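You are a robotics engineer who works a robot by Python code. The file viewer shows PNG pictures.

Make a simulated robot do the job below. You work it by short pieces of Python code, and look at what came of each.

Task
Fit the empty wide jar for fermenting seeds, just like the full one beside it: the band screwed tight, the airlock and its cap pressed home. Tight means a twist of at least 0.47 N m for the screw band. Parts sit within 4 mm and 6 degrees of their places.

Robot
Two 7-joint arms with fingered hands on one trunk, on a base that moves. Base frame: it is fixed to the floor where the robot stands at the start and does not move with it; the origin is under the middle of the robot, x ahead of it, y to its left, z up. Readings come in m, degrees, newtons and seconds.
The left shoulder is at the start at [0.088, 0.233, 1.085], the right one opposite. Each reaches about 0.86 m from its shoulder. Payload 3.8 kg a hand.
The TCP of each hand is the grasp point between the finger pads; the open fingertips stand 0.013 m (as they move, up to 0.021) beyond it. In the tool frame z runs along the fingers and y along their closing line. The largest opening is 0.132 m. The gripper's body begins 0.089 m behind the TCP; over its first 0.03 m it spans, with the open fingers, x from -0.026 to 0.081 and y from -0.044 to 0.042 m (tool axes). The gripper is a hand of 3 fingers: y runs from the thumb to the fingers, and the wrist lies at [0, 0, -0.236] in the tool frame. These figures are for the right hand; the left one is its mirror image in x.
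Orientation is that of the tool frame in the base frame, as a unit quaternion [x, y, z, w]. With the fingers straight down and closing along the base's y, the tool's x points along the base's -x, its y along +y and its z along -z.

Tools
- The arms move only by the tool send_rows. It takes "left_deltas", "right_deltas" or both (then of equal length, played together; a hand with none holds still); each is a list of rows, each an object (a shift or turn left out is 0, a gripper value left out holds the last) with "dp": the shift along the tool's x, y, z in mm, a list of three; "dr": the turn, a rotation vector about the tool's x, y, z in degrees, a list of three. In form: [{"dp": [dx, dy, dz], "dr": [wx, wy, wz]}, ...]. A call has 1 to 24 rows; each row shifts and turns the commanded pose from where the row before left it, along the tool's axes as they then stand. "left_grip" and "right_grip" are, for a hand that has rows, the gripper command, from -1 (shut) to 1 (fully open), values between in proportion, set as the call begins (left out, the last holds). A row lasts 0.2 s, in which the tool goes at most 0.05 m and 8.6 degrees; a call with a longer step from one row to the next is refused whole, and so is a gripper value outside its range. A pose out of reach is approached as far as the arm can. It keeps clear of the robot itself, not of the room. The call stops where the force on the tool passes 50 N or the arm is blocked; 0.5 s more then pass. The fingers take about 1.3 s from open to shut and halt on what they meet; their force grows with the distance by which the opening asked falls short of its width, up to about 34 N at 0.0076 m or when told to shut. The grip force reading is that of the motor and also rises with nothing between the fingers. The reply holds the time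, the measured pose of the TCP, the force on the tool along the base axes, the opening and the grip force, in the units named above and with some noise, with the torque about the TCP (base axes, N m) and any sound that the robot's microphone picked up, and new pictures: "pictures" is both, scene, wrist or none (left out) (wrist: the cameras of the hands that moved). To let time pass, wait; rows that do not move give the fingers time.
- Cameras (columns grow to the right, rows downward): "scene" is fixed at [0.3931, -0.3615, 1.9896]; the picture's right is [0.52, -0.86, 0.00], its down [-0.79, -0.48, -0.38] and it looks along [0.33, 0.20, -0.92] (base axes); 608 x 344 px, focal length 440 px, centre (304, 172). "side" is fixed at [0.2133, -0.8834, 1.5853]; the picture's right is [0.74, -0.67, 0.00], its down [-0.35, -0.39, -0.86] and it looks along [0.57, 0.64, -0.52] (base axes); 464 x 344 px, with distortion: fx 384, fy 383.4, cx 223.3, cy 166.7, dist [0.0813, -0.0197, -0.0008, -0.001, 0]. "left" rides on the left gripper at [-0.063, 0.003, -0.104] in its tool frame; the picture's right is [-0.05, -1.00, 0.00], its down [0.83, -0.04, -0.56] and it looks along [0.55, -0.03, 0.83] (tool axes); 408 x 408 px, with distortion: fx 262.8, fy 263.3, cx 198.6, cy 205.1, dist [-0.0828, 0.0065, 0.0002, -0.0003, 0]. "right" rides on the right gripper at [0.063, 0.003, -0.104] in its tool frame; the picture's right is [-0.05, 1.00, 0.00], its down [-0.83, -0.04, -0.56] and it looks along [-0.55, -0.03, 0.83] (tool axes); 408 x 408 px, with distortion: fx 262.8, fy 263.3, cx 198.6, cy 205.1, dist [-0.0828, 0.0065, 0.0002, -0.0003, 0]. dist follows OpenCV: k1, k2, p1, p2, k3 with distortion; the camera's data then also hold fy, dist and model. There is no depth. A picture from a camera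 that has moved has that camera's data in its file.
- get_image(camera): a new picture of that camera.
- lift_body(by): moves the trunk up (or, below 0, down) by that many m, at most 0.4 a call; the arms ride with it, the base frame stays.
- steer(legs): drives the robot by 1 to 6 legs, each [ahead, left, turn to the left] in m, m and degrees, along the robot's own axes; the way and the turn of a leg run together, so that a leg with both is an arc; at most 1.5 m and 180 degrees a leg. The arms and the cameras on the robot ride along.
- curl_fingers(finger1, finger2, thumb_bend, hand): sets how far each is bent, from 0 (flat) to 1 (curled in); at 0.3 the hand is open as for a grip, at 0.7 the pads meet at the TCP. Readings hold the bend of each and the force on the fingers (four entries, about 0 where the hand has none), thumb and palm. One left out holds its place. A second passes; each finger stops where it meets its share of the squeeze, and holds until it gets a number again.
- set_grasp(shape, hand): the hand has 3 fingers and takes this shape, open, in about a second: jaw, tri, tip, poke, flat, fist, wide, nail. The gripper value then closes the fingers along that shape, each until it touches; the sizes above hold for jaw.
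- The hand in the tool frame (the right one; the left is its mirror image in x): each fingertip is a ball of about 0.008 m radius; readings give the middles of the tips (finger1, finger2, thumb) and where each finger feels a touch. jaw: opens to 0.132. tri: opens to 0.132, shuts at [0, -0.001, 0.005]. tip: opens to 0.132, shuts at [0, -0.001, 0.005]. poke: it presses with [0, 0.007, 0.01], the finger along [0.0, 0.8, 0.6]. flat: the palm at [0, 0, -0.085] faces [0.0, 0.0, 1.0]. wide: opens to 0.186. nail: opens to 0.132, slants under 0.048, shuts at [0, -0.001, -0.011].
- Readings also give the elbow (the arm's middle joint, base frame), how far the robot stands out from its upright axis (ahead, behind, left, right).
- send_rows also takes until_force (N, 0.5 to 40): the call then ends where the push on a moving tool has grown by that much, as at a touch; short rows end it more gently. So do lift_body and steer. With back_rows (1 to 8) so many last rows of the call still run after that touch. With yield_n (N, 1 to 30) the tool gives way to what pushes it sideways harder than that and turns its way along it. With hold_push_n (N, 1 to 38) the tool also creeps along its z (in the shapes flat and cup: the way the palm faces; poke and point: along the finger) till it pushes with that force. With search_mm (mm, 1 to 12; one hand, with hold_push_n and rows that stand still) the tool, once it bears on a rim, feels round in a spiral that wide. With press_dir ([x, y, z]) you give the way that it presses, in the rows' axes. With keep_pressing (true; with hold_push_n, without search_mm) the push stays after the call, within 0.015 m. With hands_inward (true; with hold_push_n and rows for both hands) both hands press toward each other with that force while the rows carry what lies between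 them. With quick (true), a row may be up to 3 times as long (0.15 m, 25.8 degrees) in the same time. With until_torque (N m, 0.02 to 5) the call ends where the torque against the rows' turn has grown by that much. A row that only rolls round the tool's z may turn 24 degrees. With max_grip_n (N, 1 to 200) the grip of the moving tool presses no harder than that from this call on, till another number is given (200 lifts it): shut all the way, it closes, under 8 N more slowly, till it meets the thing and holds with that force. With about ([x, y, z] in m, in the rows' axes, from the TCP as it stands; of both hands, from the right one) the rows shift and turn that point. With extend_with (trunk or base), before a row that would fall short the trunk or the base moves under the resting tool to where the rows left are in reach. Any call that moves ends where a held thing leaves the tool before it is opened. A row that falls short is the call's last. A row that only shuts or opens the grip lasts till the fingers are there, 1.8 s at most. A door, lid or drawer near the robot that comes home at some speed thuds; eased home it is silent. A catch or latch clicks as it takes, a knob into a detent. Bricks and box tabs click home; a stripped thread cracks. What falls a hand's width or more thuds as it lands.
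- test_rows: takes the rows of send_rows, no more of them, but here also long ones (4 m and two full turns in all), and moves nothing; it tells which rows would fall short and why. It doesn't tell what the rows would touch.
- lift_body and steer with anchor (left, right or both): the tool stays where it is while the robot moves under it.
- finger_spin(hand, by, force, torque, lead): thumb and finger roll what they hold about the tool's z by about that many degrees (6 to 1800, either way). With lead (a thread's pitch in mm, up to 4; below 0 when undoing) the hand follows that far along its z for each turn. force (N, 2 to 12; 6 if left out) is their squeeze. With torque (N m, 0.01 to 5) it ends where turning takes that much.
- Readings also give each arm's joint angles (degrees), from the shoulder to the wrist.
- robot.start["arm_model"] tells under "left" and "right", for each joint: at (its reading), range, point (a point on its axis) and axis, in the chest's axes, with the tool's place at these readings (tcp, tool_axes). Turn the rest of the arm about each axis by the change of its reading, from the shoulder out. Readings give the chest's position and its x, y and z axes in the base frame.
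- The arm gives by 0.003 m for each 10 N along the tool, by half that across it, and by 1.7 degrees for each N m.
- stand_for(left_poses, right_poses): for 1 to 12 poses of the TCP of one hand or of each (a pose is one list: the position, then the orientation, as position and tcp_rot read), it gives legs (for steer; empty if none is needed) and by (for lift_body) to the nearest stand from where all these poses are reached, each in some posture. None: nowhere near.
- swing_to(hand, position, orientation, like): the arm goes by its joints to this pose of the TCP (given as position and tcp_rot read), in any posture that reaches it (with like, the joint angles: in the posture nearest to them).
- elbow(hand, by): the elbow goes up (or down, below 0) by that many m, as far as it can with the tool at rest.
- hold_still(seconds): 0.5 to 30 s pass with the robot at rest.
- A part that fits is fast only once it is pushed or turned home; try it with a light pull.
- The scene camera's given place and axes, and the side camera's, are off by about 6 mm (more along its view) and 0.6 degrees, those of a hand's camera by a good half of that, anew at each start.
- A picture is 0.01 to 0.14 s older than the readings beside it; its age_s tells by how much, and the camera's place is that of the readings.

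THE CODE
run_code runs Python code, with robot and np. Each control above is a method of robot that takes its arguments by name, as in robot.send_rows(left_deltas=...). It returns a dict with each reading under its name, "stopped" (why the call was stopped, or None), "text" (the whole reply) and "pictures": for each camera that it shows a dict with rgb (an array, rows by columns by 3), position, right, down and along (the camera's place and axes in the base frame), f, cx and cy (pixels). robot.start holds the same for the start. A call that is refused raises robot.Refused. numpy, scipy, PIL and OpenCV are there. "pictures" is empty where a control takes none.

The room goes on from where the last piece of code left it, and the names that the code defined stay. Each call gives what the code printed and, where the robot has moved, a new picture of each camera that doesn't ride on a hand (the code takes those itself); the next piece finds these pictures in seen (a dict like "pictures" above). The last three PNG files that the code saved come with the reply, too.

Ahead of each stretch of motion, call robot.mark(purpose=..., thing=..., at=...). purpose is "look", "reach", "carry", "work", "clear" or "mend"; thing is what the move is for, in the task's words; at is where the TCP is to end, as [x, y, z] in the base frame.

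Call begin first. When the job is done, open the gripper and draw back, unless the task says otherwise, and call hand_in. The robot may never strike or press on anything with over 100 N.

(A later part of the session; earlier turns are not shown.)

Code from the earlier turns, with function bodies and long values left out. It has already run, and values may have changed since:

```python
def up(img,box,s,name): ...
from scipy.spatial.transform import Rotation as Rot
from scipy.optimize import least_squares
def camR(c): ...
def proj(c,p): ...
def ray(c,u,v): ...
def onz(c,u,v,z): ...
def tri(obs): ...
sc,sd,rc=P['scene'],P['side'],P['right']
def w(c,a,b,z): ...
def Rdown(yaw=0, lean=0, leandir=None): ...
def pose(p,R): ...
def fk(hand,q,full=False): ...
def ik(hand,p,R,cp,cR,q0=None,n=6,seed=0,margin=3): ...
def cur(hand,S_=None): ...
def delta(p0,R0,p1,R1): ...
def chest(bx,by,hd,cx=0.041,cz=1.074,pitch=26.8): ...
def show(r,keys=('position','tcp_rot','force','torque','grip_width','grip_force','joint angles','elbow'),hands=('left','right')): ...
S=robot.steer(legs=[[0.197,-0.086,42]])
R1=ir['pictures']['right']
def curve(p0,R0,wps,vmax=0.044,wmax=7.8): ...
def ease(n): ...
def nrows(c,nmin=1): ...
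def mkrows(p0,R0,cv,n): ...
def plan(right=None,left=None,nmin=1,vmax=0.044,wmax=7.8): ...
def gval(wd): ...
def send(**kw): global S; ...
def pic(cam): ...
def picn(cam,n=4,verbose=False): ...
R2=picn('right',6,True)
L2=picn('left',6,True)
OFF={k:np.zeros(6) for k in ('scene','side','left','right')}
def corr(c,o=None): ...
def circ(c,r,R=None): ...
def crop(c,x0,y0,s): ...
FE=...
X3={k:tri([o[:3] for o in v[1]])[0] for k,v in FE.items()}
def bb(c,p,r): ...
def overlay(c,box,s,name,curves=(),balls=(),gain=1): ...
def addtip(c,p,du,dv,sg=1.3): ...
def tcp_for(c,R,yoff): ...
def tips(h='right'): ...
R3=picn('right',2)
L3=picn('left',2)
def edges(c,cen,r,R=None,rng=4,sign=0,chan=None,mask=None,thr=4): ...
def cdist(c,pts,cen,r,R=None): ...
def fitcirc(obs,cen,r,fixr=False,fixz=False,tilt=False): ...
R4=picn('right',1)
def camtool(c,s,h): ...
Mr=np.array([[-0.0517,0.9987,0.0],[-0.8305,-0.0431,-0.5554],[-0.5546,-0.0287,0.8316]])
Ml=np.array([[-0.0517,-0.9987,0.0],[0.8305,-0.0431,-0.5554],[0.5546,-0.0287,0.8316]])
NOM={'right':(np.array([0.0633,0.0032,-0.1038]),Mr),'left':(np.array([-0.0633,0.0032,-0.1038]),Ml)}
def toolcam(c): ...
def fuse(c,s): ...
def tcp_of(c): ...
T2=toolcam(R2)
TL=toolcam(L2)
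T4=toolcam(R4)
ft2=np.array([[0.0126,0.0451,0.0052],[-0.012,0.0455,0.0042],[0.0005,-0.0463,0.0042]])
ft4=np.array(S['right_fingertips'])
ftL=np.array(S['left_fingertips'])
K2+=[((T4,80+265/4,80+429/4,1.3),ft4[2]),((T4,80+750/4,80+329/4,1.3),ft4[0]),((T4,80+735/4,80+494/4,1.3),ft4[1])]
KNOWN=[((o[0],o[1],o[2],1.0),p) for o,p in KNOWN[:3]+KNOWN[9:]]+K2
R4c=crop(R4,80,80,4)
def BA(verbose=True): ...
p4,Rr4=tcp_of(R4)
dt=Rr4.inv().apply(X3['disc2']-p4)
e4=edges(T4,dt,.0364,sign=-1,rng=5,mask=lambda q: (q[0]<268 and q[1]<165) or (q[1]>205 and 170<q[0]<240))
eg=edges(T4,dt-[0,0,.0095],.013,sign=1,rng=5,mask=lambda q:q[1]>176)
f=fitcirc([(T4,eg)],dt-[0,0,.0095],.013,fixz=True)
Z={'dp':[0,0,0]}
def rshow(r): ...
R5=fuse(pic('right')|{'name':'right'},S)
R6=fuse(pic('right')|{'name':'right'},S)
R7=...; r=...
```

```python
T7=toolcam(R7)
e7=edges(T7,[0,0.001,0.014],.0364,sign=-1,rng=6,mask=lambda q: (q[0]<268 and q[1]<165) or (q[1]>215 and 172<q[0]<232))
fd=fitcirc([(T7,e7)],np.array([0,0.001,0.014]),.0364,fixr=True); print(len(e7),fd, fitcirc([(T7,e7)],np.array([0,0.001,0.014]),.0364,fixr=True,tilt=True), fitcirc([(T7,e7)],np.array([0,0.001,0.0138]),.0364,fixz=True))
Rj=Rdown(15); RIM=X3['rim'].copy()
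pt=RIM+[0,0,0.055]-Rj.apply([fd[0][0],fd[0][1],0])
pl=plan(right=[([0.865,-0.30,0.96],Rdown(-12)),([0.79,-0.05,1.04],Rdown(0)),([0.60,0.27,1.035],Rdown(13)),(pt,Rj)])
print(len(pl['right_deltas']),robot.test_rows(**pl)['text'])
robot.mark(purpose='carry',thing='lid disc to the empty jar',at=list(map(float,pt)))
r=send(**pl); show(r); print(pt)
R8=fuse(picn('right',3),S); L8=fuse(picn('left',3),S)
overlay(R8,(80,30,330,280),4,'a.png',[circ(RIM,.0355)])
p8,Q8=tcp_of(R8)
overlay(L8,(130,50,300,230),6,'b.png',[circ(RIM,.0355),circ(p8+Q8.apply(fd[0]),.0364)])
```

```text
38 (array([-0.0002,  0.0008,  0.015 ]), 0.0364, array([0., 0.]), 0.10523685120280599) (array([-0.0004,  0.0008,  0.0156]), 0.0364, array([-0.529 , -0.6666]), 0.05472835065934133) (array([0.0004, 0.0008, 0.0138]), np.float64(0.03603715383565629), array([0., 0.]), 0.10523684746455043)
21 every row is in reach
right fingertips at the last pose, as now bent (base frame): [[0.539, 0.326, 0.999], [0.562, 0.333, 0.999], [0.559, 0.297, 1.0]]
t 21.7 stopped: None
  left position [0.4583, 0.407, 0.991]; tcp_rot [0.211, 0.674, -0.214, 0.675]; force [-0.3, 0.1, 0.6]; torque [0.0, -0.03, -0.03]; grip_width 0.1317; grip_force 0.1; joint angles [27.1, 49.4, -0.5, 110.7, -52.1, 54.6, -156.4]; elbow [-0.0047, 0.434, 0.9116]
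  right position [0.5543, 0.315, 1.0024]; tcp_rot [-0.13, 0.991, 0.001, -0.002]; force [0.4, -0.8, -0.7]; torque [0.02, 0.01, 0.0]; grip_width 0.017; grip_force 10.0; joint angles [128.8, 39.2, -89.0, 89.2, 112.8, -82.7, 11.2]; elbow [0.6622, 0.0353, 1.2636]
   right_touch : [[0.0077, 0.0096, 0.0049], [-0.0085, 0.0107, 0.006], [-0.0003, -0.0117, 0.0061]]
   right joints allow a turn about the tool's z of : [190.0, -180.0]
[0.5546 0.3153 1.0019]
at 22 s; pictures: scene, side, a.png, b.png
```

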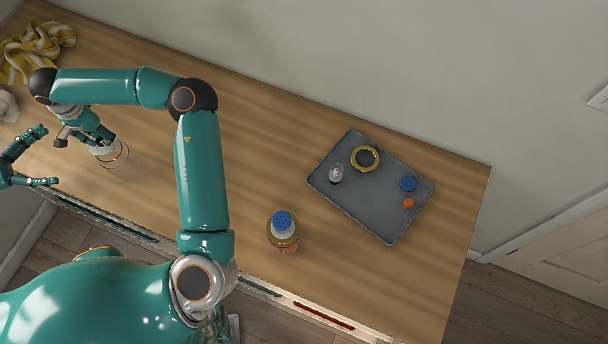

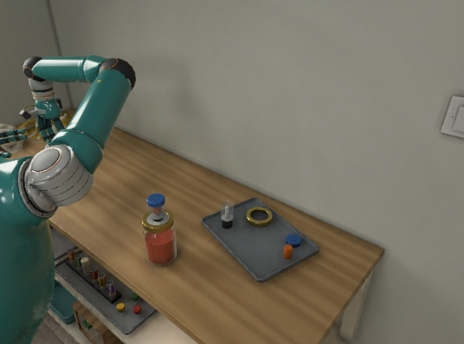

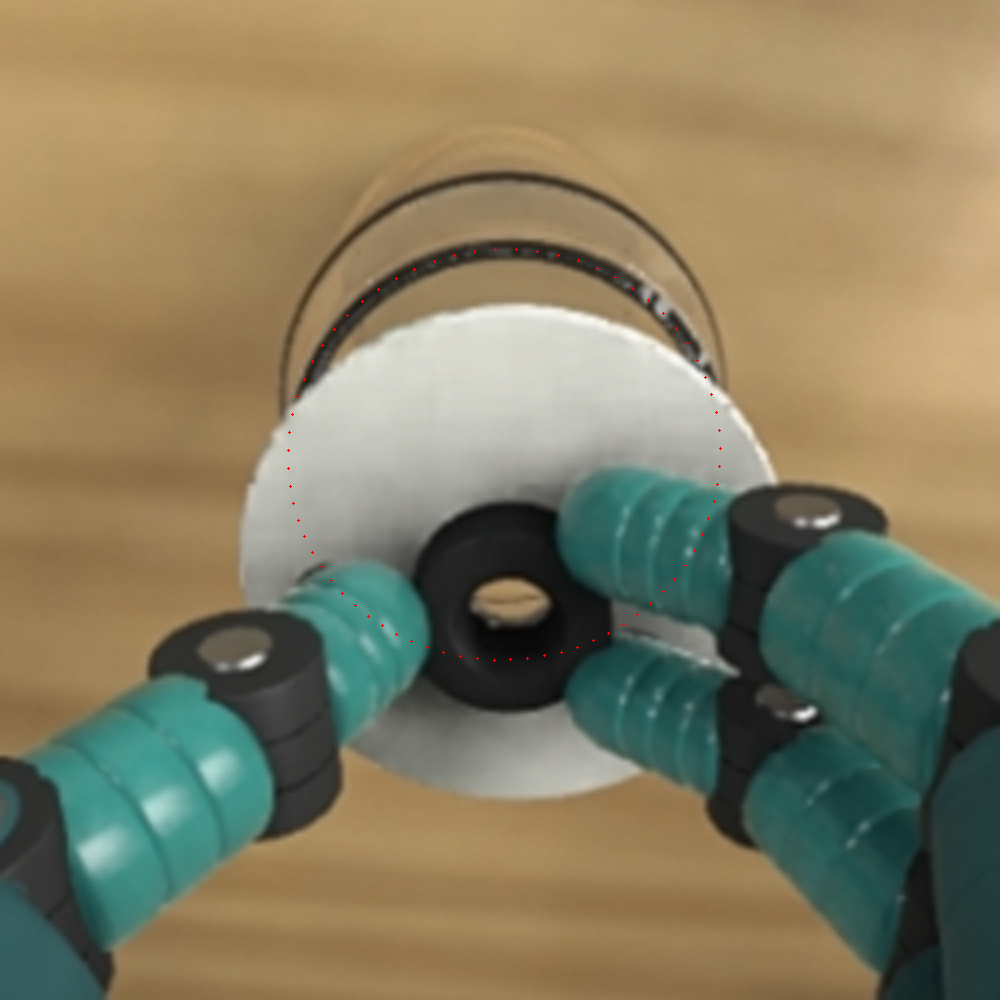

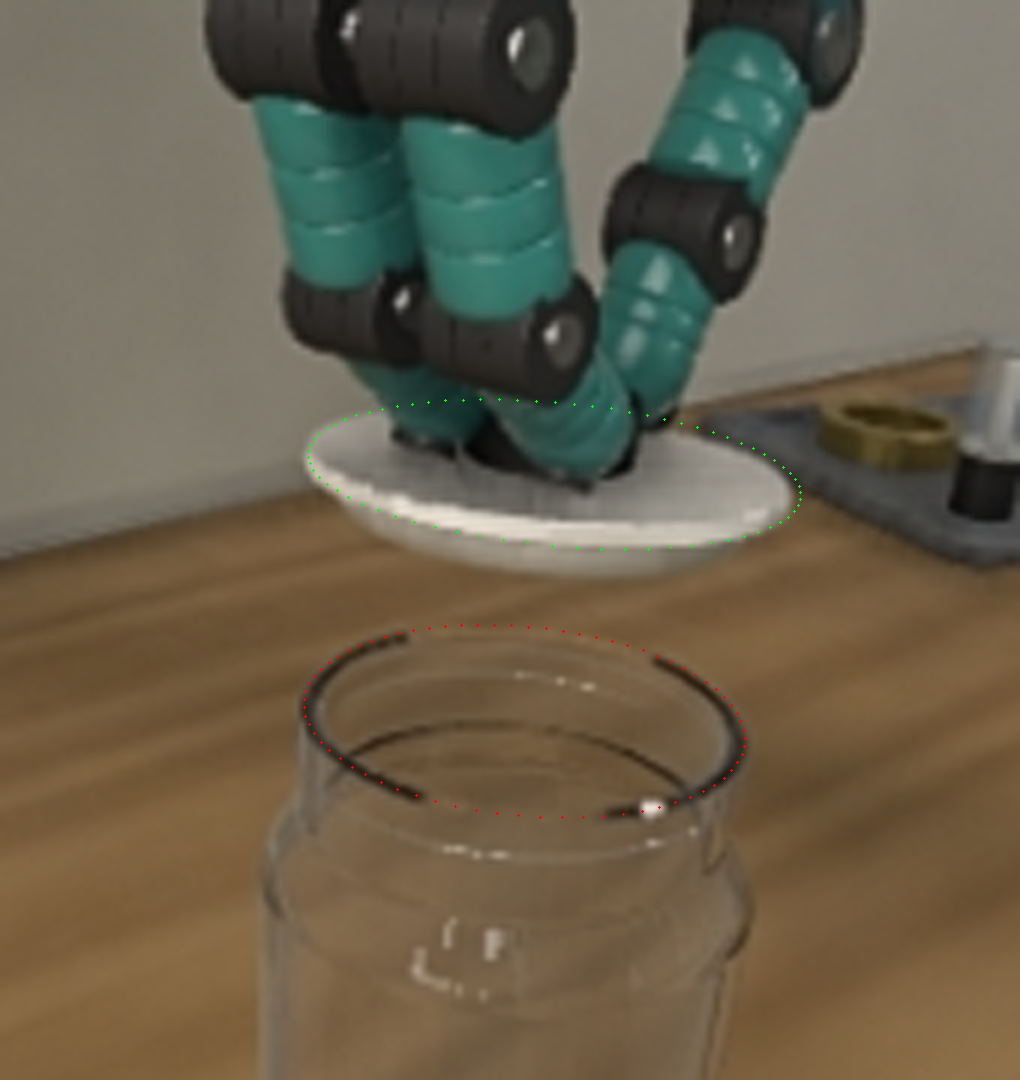

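```python
dc=p8+Q8.apply(fd[0])
e8=edges(R8,dc,.0364,sign=-1,rng=5,chan=[0,0,1],mask=lambda q: (q[0]<268 and q[1]<172 and not(q[0]>200 and q[1]>148)) or (q[1]>215 and 172<q[0]<232))
print('R only',fitcirc([(R8,e8)],dc,.0363,fixr=True,tilt=True),dc)
Lp=lambda pts: np.array([[130+x/6,50+y/6] for x,y in pts])
eL=Lp([(307,450),(318,426),(345,413),(700,434),(750,451),(783,473),(795,497),(770,515),(700,524),(620,523),(520,514),(420,497),(345,477)])
f8=fitcirc([(R8,e8),(L8,eL)],dc,.0360,tilt=True); print('both',f8)
er=edges(R8,RIM,.0355,sign=2,rng=5,mask=lambda q:q[1]<118 and not 238<q[0]<252)
el=edges(L8,RIM,.0355,sign=2,rng=3,thr=15)
fr=fitcirc([(R8,er),(L8,el)],RIM,.0355); print(len(er),len(el),fr)
Rt=Rot.from_rotvec(np.radians([*f8[2],0]))
overlay(L8,(160,100,280,200),9,'b.png',[circ(fr[0],fr[1]),circ(f8[0],f8[1],Rt),circ(f8[0]-Rt.apply([0,0,.009]),.031,Rt)])
overlay(R8,(120,70,300,250),5,'a.png',[circ(fr[0],fr[1]),circ(f8[0],f8[1],Rt)])
```

```text
R only (array([0.5544, 0.3161, 0.9861]), 0.0363, array([2.0814, 0.3501]), 0.10931517181979744) [0.5542 0.3156 0.987 ]
both (array([0.5534, 0.3159, 0.9886]), np.float64(0.03586678382059036), array([3.0962, 1.7095]), 0.19158133385990547)
17 46 (array([0.5544, 0.3159, 0.9462]), np.float64(0.03485927328827633), array([0., 0.]), 0.26025899105898687)
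at 22 s; pictures: b.png, a.png
```

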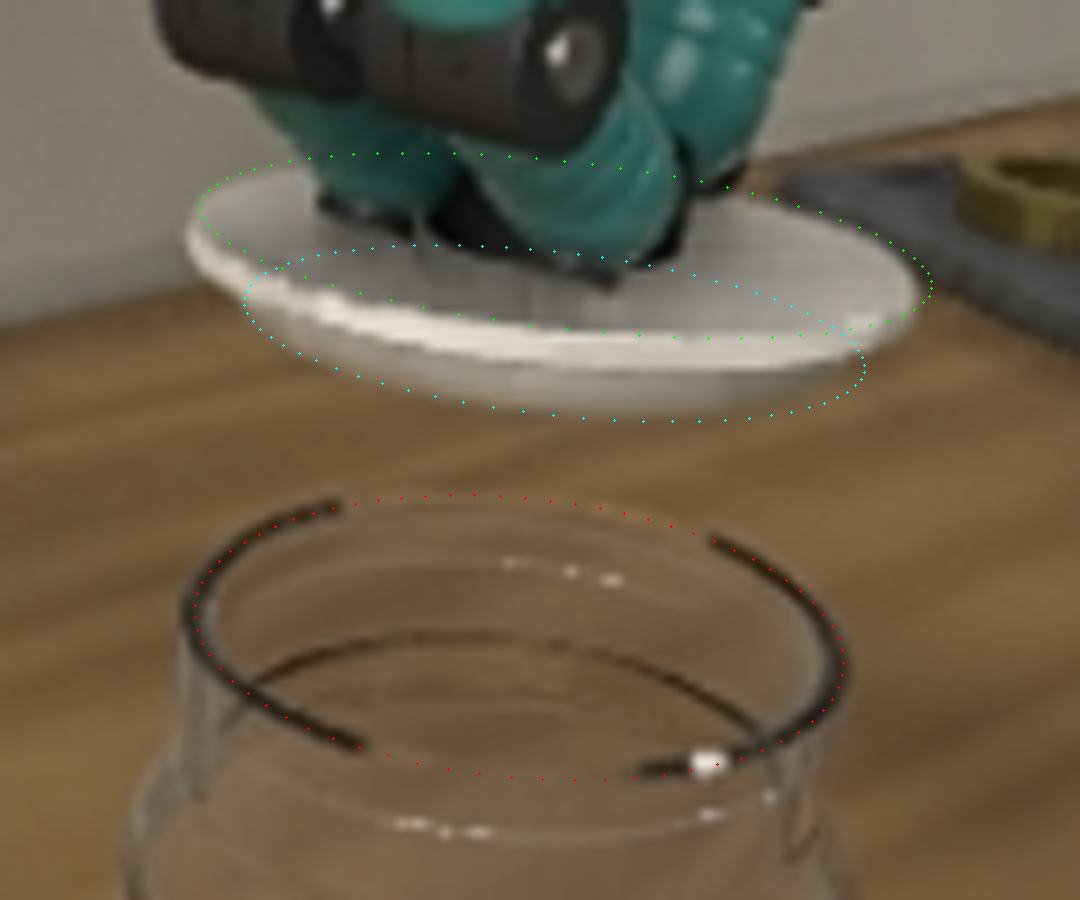

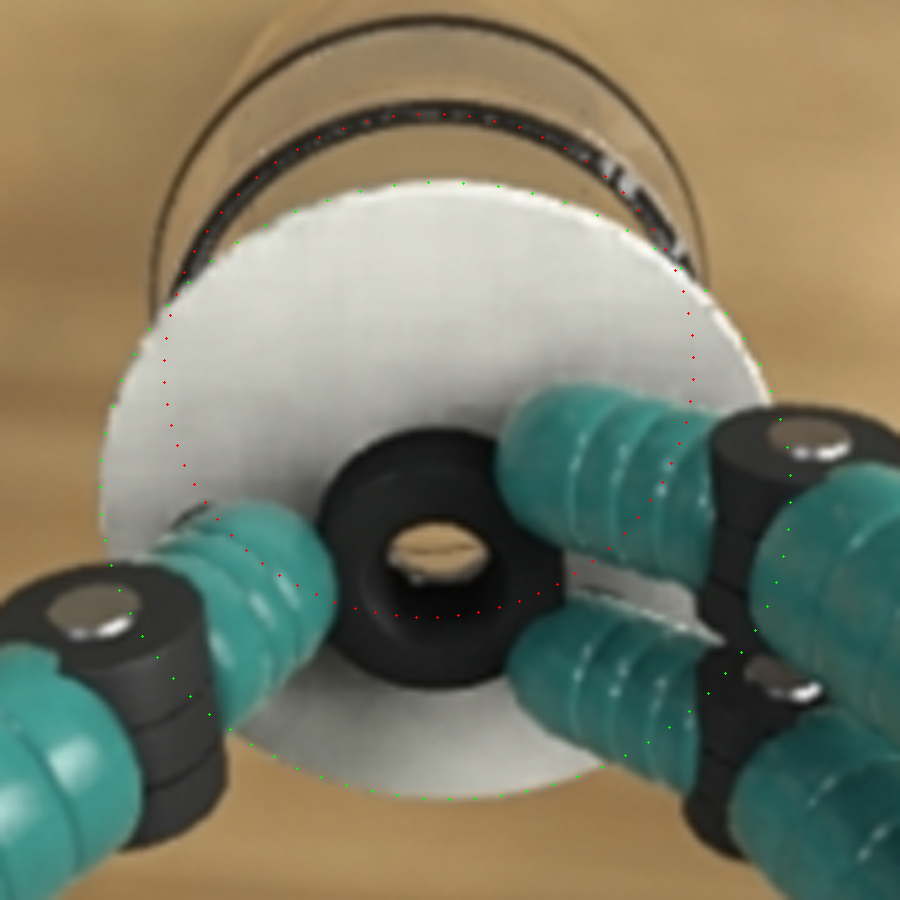

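```python
def rel(dp=(0,0,0),drot=None,hand='right',**kw):
    p,R=cur(hand)
    R1_=R if drot is None else Rot.from_rotvec(np.radians(drot))*R
    return plan(**{hand:[(p+np.array(dp),R1_)]},**kw)
def steps(v,n,hand='right'):
    p,R=cur(hand); return [{'dp':[float(x) for x in R.inv().apply(v)]}]*n
robot.mark(purpose='carry',thing='lid disc onto the jar rim',at=[0.5543,0.315,0.965])
r=send(**rel([0.0002,0.0002,-0.028],[-2.3,-0.7,0],vmax=0.008)); rshow(r)
r=send(right_deltas=steps([0,0,-1.2],14),until_force=2.0); rshow(r)
R9=fuse(picn('right',2),S); L9=fuse(picn('left',2),S)
RIM=fr[0].copy()
overlay(L9,(150,100,290,220),7,'b.png',[circ(RIM,.0349),circ(RIM+[0,0,.0035],.0363)])
overlay(R9,(120,70,300,250),5,'a.png',[circ(RIM+[0,0,.0035],.0363)])
```

```text
t 23.0 stopped: None
  right position [0.5557, 0.3137, 0.9761]; tcp_rot [-0.13, 0.991, -0.019, 0.002]; force [0.3, 1.6, 0.1]; torque [-0.04, 0.03, 0.01]; grip_width 0.017; grip_force 10.2; finger forces [4.4, 5.1, 0.0, 0.0, 7.9, 0.0]
   right_touch : [[0.0084, 0.0102, 0.0045], [-0.009, 0.0112, 0.0062], [-0.0003, -0.0119, 0.0056]]
   right joints allow a turn about the tool's z of : [190.0, -180.0]
t 26.0 stopped: stopped in row 12 (right hand): the force on the tool changed by as much as was asked; the commanded pose now lies on the row's line, as far along as the tool got
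  right position [0.5545, 0.3145, 0.9638]; tcp_rot [-0.13, 0.991, -0.019, 0.002]; force [0.2, 0.4, 0.1]; torque [-0.03, 0.0, -0.03]; grip_width 0.0169; grip_force 10.2; finger forces [4.3, 5.9, 0.0, 0.1, 8.6, 0.1]
   right_touch : [[0.0079, 0.0103, 0.0048], [-0.0084, 0.0113, 0.006], [0.0005, -0.0113, 0.0057]]
   right joints allow a turn about the tool's z of : [190.0, -180.0]
   stopped in row 12 (right hand) : the force on the tool changed by as much as was asked; the commanded pose now lies on the row's line, as far along as the tool got
at 26 s; pictures: scene, side, b.png, a.png
```

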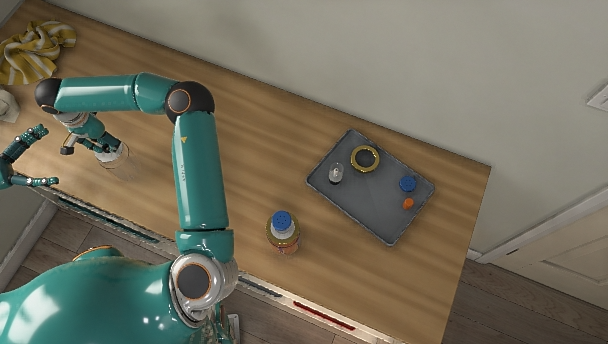

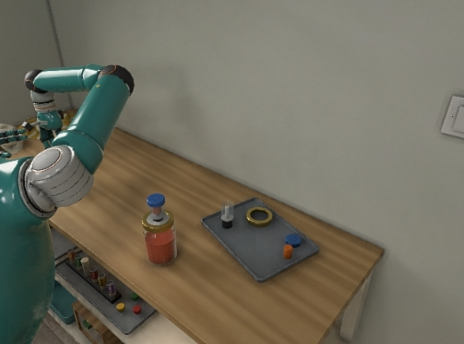

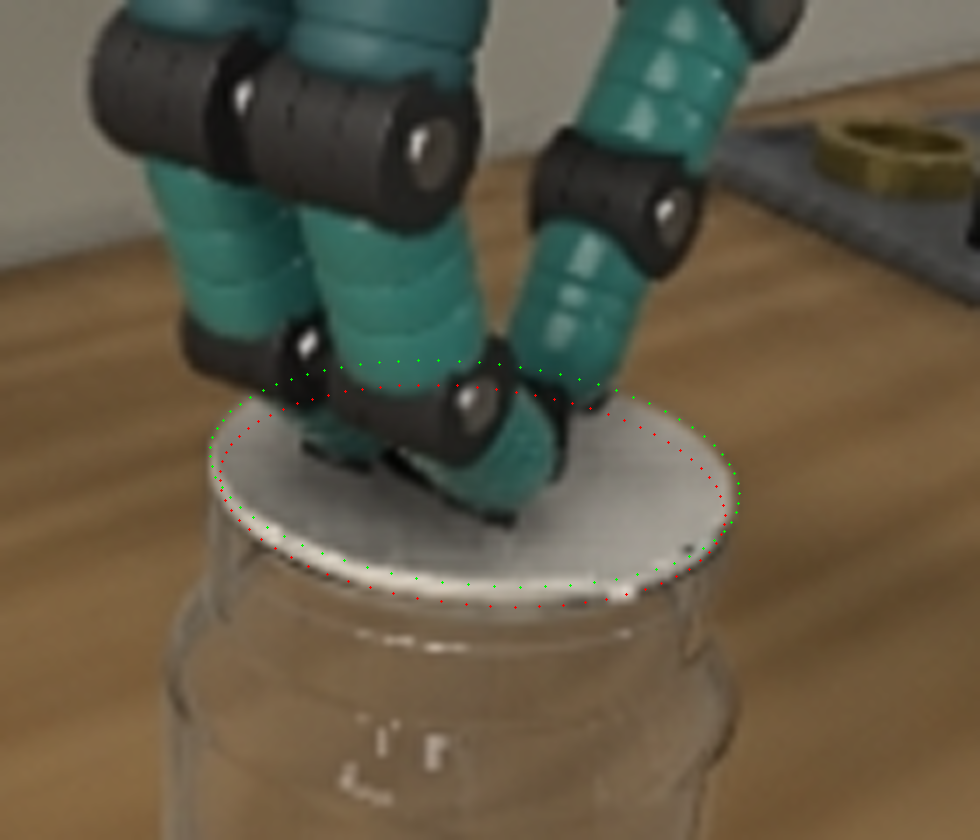

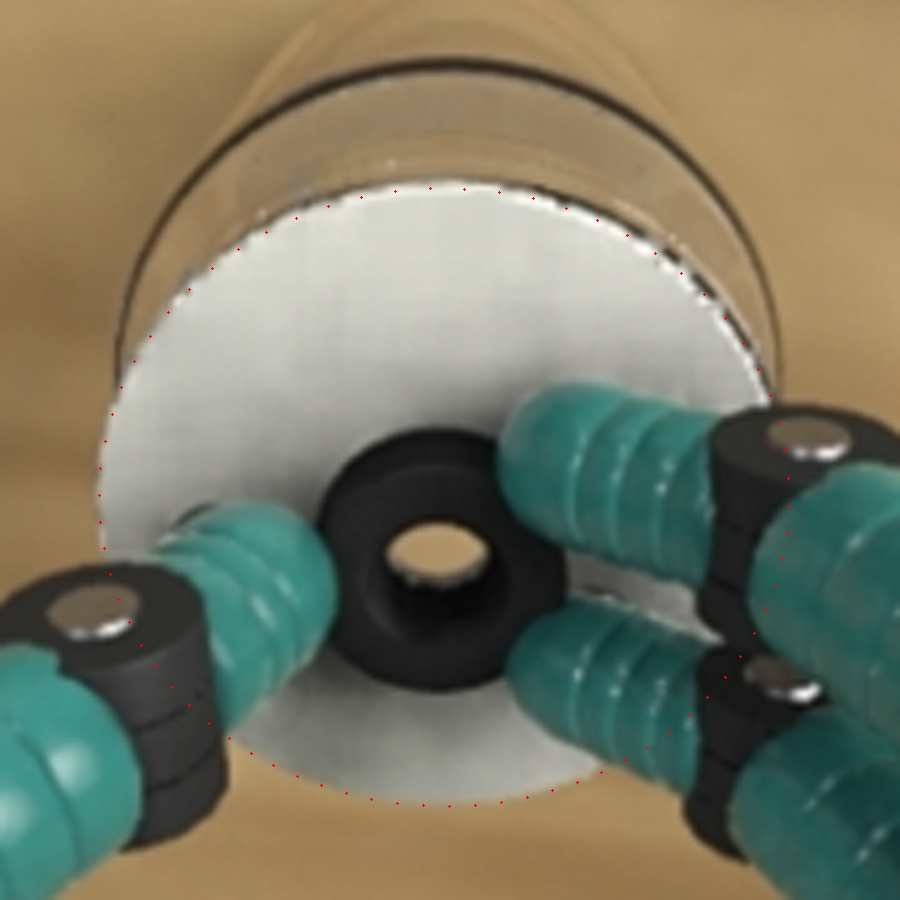

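```python
robot.mark(purpose='clear',thing='lid disc',at=[0.5545,0.3145,0.985])
r=send(right_deltas=[Z],right_grip=gval(0.034)); rshow(r)
r=send(right_deltas=steps([0,0,4],1)+steps([0,0,9],2))
Ra_=fuse(picn('right',2),S)
Bd=X3['band'].copy(); Rb=Rdown(10)
pb=tcp_for([Bd[0],Bd[1],0.905],Rb,0.0002)
p0,_=cur('right')
pl=plan(right=[(p0+[0.012,-0.012,0.04],Rdown(15)),([0.78,0.02,1.04],Rdown(12)),(pb+[-0.01,0.012,0.05],Rb),(pb,Rb)])
print(len(pl['right_deltas']),robot.test_rows(**pl)['text'])
robot.mark(purpose='reach',thing='screw band',at=list(map(float,pb)))
r=send(**pl,right_grip=gval(0.108)); show(r,hands=('right',)); print(pb,S['right_fingertips'])
R10=fuse(picn('right',3),S); L10=fuse(picn('left',3),S)
overlay(R10,(40,40,360,300),3.5,'a.png',[circ(Bd,.0415),circ(Bd,.028),circ(Bd-[0,0,.02],.0415)])
overlay(L10,(150,100,290,220),7,'b.png',[circ(RIM+[0,0,.003],.0363),circ(RIM+[0,0,.013],.013)])
overlay(Ra_,(120,70,300,250),5,'c.png',[circ(RIM+[0,0,.003],.0363),circ(RIM+[0,0,.013],.013)])
```

```text
t 27.5 stopped: None
  right position [0.5545, 0.3145, 0.964]; tcp_rot [-0.129, 0.991, -0.018, 0.002]; force [-1.0, 0.1, 1.0]; torque [0.03, 0.03, 0.02]; grip_width 0.0362; grip_force 0.0; finger forces [0.8, 0.3, 0.0, 0.0, 0.0, 0.1]
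   left_mean force : [0.06, 0.25, -0.06]
   right_mean force : [0.13, -0.08, 0.82]
   right_touch : [[0.0111, 0.0265, 0.014], [-0.0119, 0.0277, 0.0137], None]
   right joints allow a turn about the tool's z of : [190.0, -180.0]
20 every row is in reach
right fingertips at the last pose, as now bent (base frame): [[0.911, -0.231, 0.904], [0.934, -0.226, 0.904], [0.931, -0.279, 0.905]]
t 33.0 stopped: None
  right position [0.9267, -0.2537, 0.9097]; tcp_rot [-0.09, 0.996, -0.002, -0.002]; force [-0.3, 0.3, 0.1]; torque [0.01, 0.04, -0.01]; grip_width 0.1076; grip_force 0.0; joint angles [99.9, 111.5, -101.4, 77.7, 111.7, -74.3, -75.4]; elbow [0.6506, -0.348, 1.2191]
   right joints allow a turn about the tool's z of : [240.0, -90.0]
[ 0.9253 -0.2522  0.905 ] [[0.0117, 0.0622, 0.006], [-0.0125, 0.0617, 0.0064], [0.0003, -0.0638, 0.0056]]
at 33 s; pictures: scene, side, a.png, b.png, c.png
```

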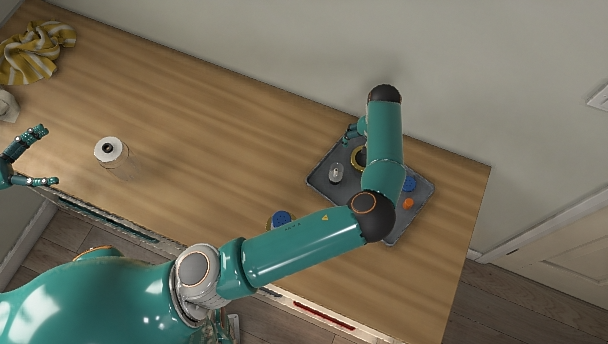

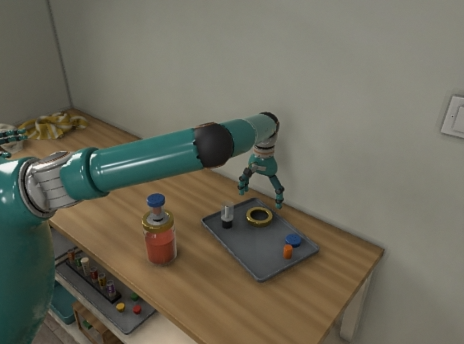

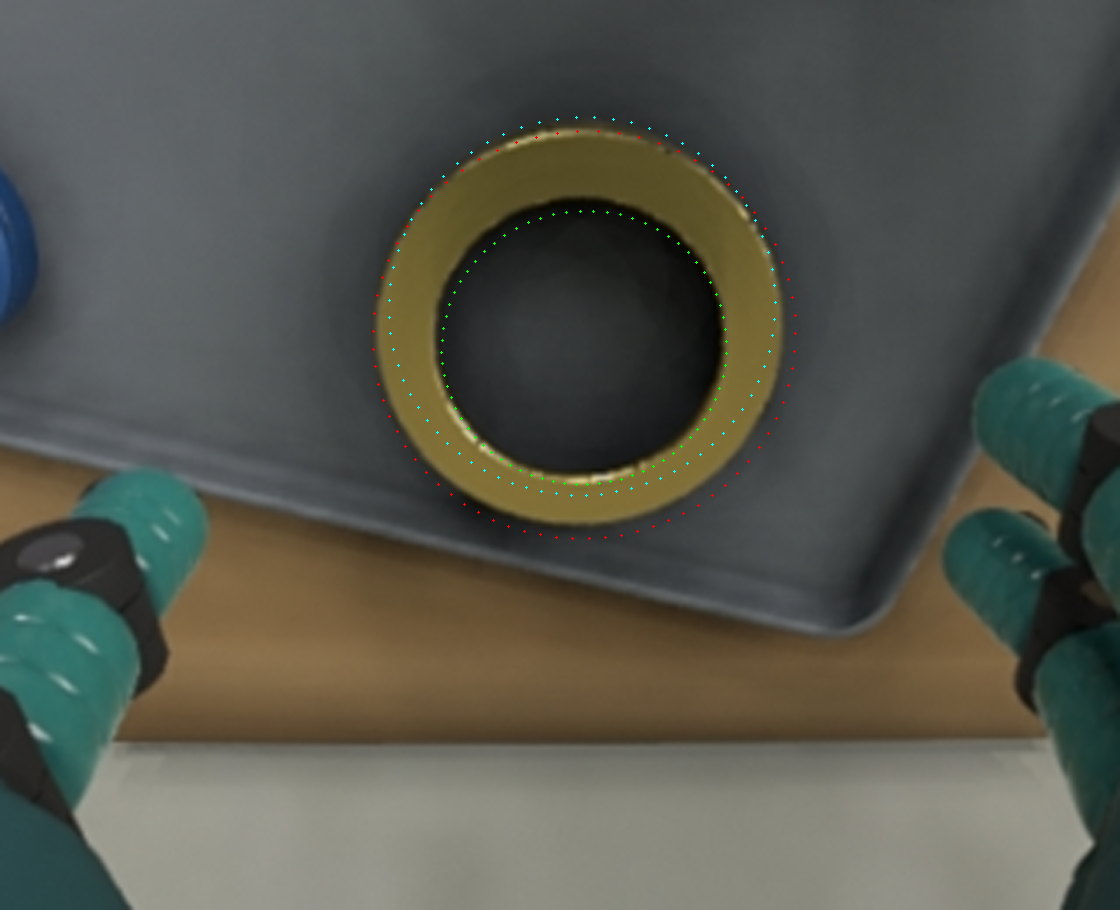

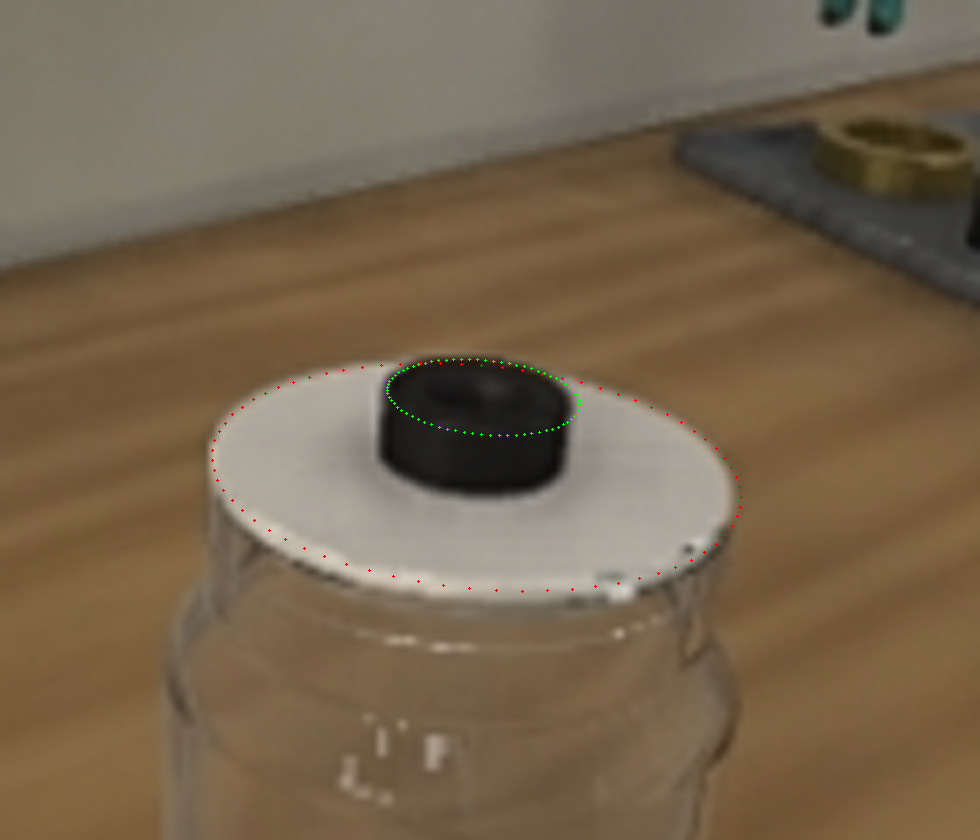

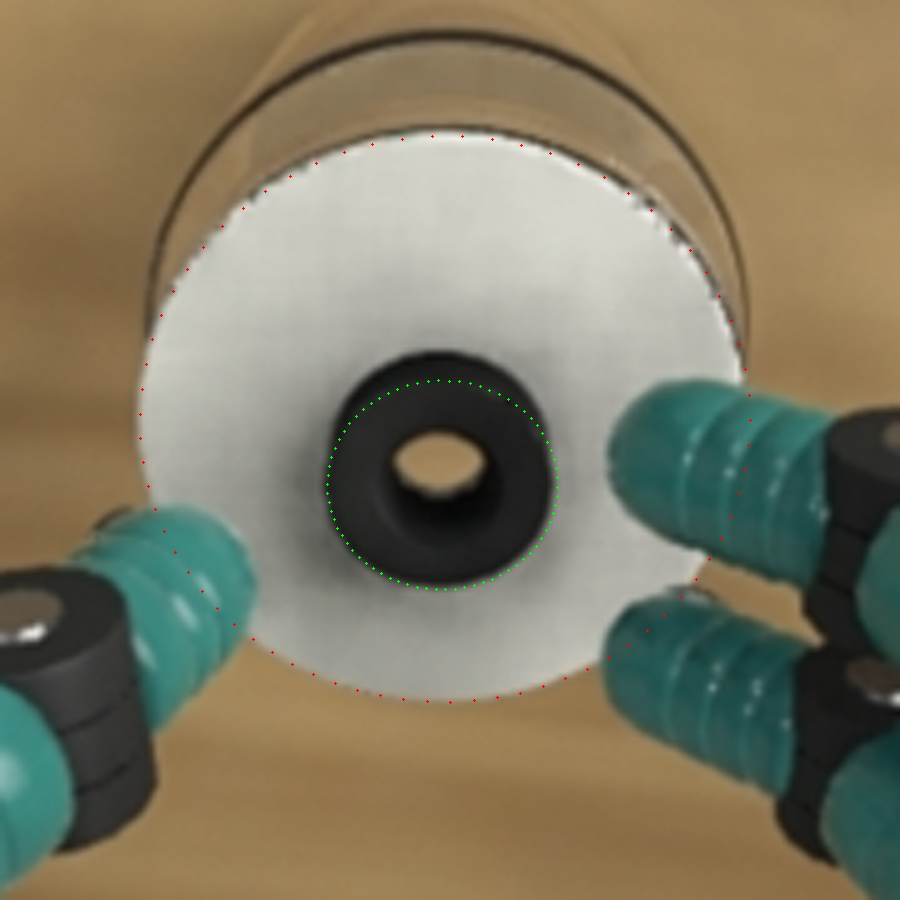

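```python
gold=[1,1,-1.5]
ei=edges(R10,Bd+[-.001,-.001,0],.0283,sign=1,rng=5,chan=gold); eo=edges(R10,Bd+[-.001,-.001,0],.0405,sign=-1,rng=5,chan=gold,mask=lambda q:q[1]>105)
fi=fitcirc([(R10,ei)],Bd,.0283,fixz=True); fo=fitcirc([(R10,eo)],Bd,.0405,fixz=True); print(fi,fo)
u,v=bb(corr(R10),fo[0],.04); FE['band'][1].append((R10,u,v,.3))
# the seated disc as one more tie between the cameras
FE['grom3']=(.013,[crop(L10,150,100,7)(477,395,.4),crop(Ra_,120,70,5)(439,481,.4)])
FE['rim'][1].append((R8,*bb(corr(R8),fitcirc([(R8,er)],RIM,.03486,fixr=True,fixz=True)[0],.036),.6))
BA()
print(tcp_of(R10))
Bd=X3['band'].copy()
fi=fitcirc([(R10,ei)],Bd,.0283,fixz=True); fo=fitcirc([(R10,eo)],Bd,.0405,fixz=True); print(fi,fo)
p10,Q10=tcp_of(R10); print('tool',Q10.inv().apply(fo[0]-p10))
overlay(L10,(250,100,300,140),20,'b.png',[circ(fo[0],fo[1]),circ(fo[0]-[0,0,.02],fo[1])])
overlay(sd,(235,195,285,235),20,'a.png',[circ(fo[0],fo[1]),circ(fo[0]-[0,0,.02],fo[1])])
overlay(R3,(270,230,340,330),10,'c.png',[circ(fo[0],fo[1]),circ(fo[0]-[0,0,.02],fo[1]),circ(fo[0]-[0,0,.015],fo[1])])
```

```text
(array([ 0.9234, -0.2532,  0.8446]), np.float64(0.0282417193178616), array([0., 0.]), 0.12310453667115437) (array([ 0.9236, -0.2532,  0.8446]), np.float64(0.03962432051312438), array([0., 0.]), 0.07584724759573444)
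fullcap [ 0.6116 -0.1793  1.0173] 0.4
grommet [ 0.8155 -0.3214  0.8437] 0.3
disc [ 0.8157 -0.3214  0.8341] 0.4
band [ 0.9241 -0.2527  0.845 ] 0.9
cap [ 0.9215 -0.3907  0.8394] 0.5
float [ 0.8647 -0.4164  0.8587] 0.1
tube [ 0.8283 -0.2093  0.8988] 0.6
airfloor [ 0.8288 -0.2093  0.8573] 0.6
fullband [ 0.6102 -0.1798  0.9524] 0.2
corner [ 1.1009 -0.5725  0.8173] 0.3
rim [0.5541 0.3162 0.9469] 0.6
disc2 [ 0.8785 -0.3235  0.8321] 0.2
grom2 [ 0.8787 -0.3235  0.8421] 0.3
grom3 [0.5547 0.3158 0.9589] 0.1
known [[-0.6, 0.1], [-0.2, 0.4], [-0.3, -0.4], [0.0, -0.6], [0.3, 0.2], [-0.2, 0.9], [0.7, -2.0], [1.1, 0.7], [-0.3, -1.1], [0.0, -0.5], [-1.2, 1.4], [-0.9, 0.6], [-0.3, -2.3], [-1.3, 0.6]]
scene [ 1.3294 -0.2346 10.3384] [-0.282   0.3607 -0.0508]
side [-0.304  -1.2242 -5.5648] [ 0.0941 -0.1774 -0.1584]
left [-2.0229 -2.138   1.4585] [0.4855 0.2577 0.1123]
right [-3.7422  1.4132 -4.3732] [-0.2424  0.0682 -0.2136]
(array([ 0.9258, -0.2536,  0.9098]), Rotation.from_matrix(array([[-0.9838, -0.1793, -0.0047],
                            [-0.1792,  0.9838, -0.0039],
                            [ 0.0053, -0.003 , -1.    ]])))
(array([ 0.9234, -0.2532,  0.845 ]), np.float64(0.02816017059015749), array([0., 0.]), 0.12234026147780612) (array([ 0.9236, -0.2532,  0.845 ]), np.float64(0.03951117152736599), array([0., 0.]), 0.07623691075936412)
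tool [0.0017 0.0011 0.0648]
at 33 s; pictures: b.png, a.png, c.png
```

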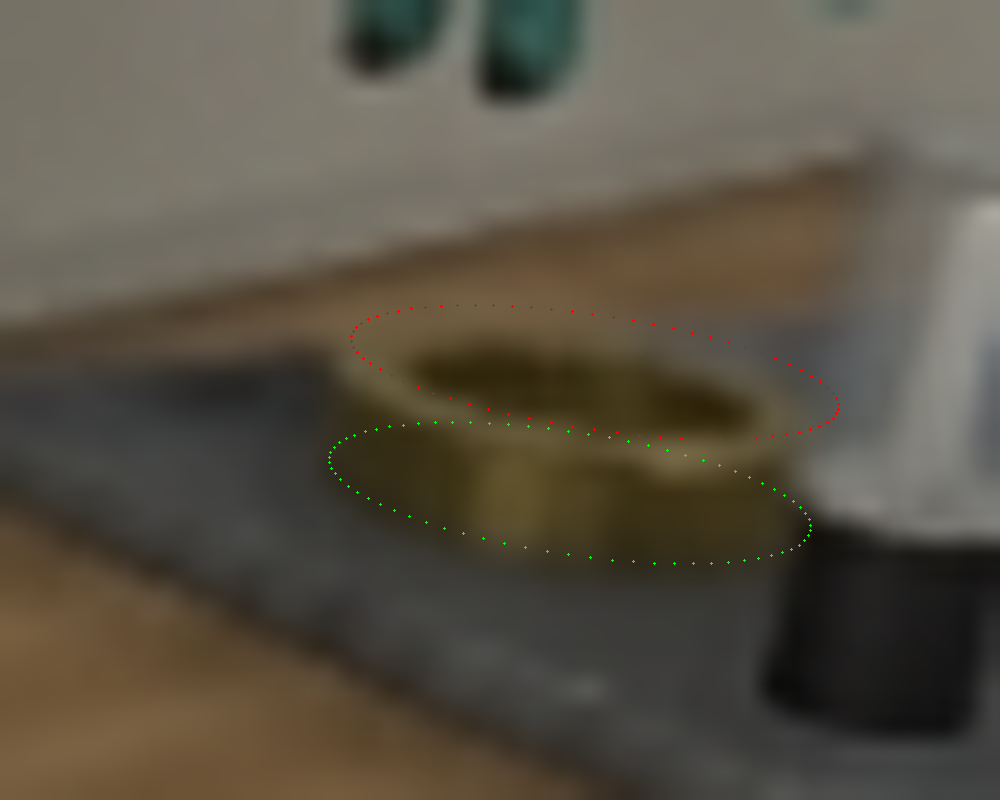

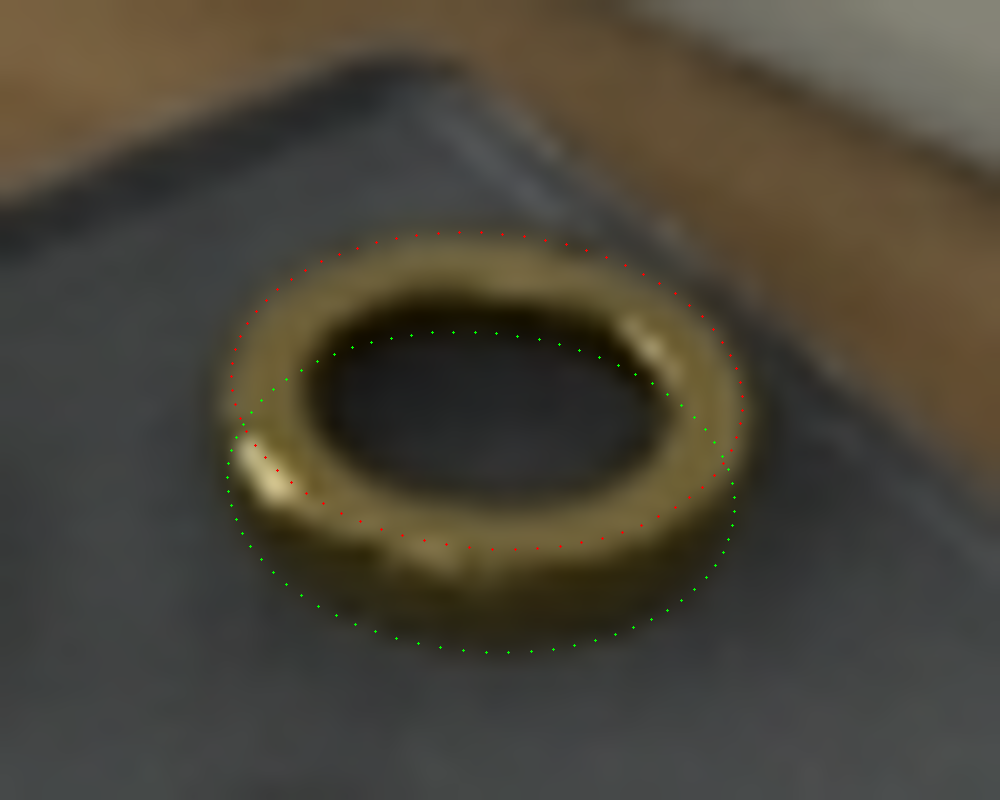

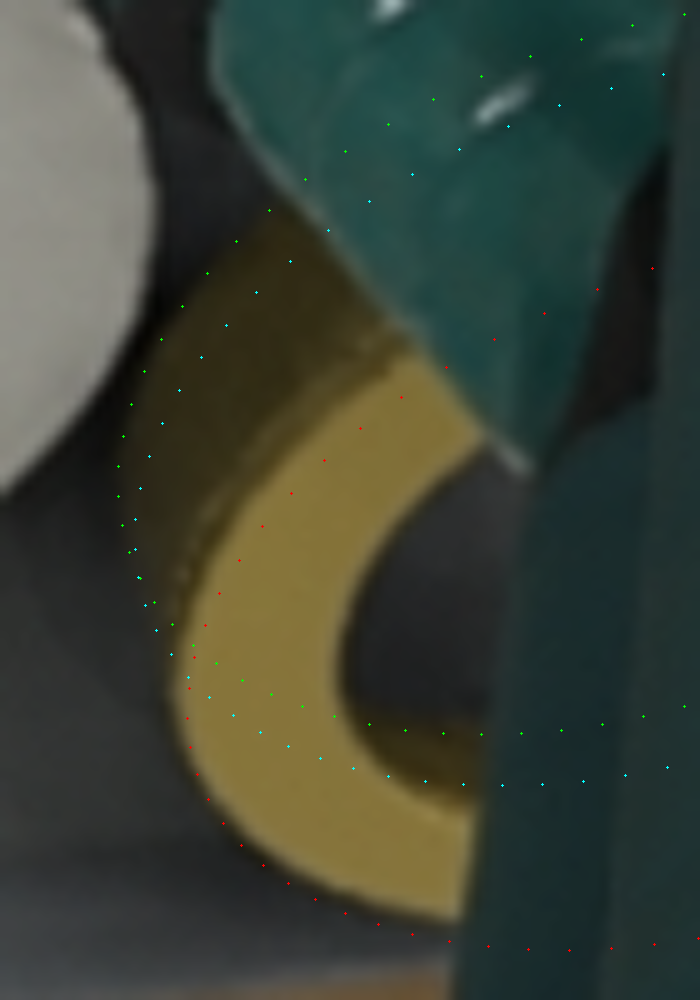

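```python
fo=fitcirc([(R10,eo)],np.array([*Bd[:2],0.8425]),.0405,fixz=True); fi=fitcirc([(R10,ei)],np.array([*Bd[:2],0.8425]),.0283,fixz=True); print(fo,fi)
Bd=(fo[0]+fi[0])/2
def settle(c):
    # take the pose seen with the newest picture as the present one
    p,R=tcp_of(c); S[c['name']+'_position']=list(p); S[c['name']+'_tcp_rot']=list(R.as_quat())
settle(R10)
pg=tcp_for([Bd[0],Bd[1],0.8455],Rb,0.0)
robot.mark(purpose='reach',thing='screw band',at=[float(pg[0]),float(pg[1]),0.84])
r=send(**plan(right=[(pg+[0,0,0.03],Rb),(pg,Rb)],vmax=0.012),right_grip=gval(0.102)); rshow(r); print(pg)
R11=fuse(picn('right',2),S); T11=toolcam(R11); p11,Q11=tcp_of(R11); bt=Q11.inv().apply(Bd-p11); print(p11,bt)
ei=edges(T11,bt,fi[1],sign=1,rng=6,chan=gold,mask=lambda q:q[1]<190); eo=edges(T11,bt,fo[1],sign=-1,rng=6,chan=gold,mask=lambda q:q[1]>200 and 150<q[0]<260)
f1=fitcirc([(T11,ei)],bt,fi[1],fixr=True); f2=fitcirc([(T11,eo)],bt,fo[1],fixr=True,fixz=True); print(f1,f2)
overlay(T11,(60,80,350,320),4,'a.png',[circ(bt,fi[1]),circ(bt,fo[1]),circ(f1[0],fi[1])],[(p,.008) for p in S['right_fingertips']])
```

```text
(array([ 0.9244, -0.253 ,  0.8425]), np.float64(0.04007311817232421), array([0., 0.]), 0.07623691078012432) (array([ 0.9242, -0.253 ,  0.8425]), np.float64(0.028560677807202322), array([0., 0.]), 0.1223399599245239)
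t 35.0 stopped: None
  right position [0.9251, -0.253, 0.8459]; tcp_rot [-0.086, 0.996, 0.0, 0.002]; force [-0.3, 0.0, 0.4]; torque [0.0, -0.01, -0.02]; grip_width 0.1006; grip_force 0.1; finger forces [0.1, 0.0, 0.0, 0.0, 0.1, 0.0]
   right joints allow a turn about the tool's z of : [250.0, -90.0]
[ 0.9243 -0.253   0.8455]
[ 0.925  -0.2518  0.8455] [ 0.0009 -0.001   0.003 ]
(array([ 0.0017, -0.001 ,  0.0022]), np.float64(0.028560677807202322), array([0., 0.]), 0.0758195896437969) (array([ 0.0005, -0.001 ,  0.003 ]), np.float64(0.04007311817232421), array([0., 0.]), 0.05432119868280039)
at 35 s; pictures: scene, side, a.png
```

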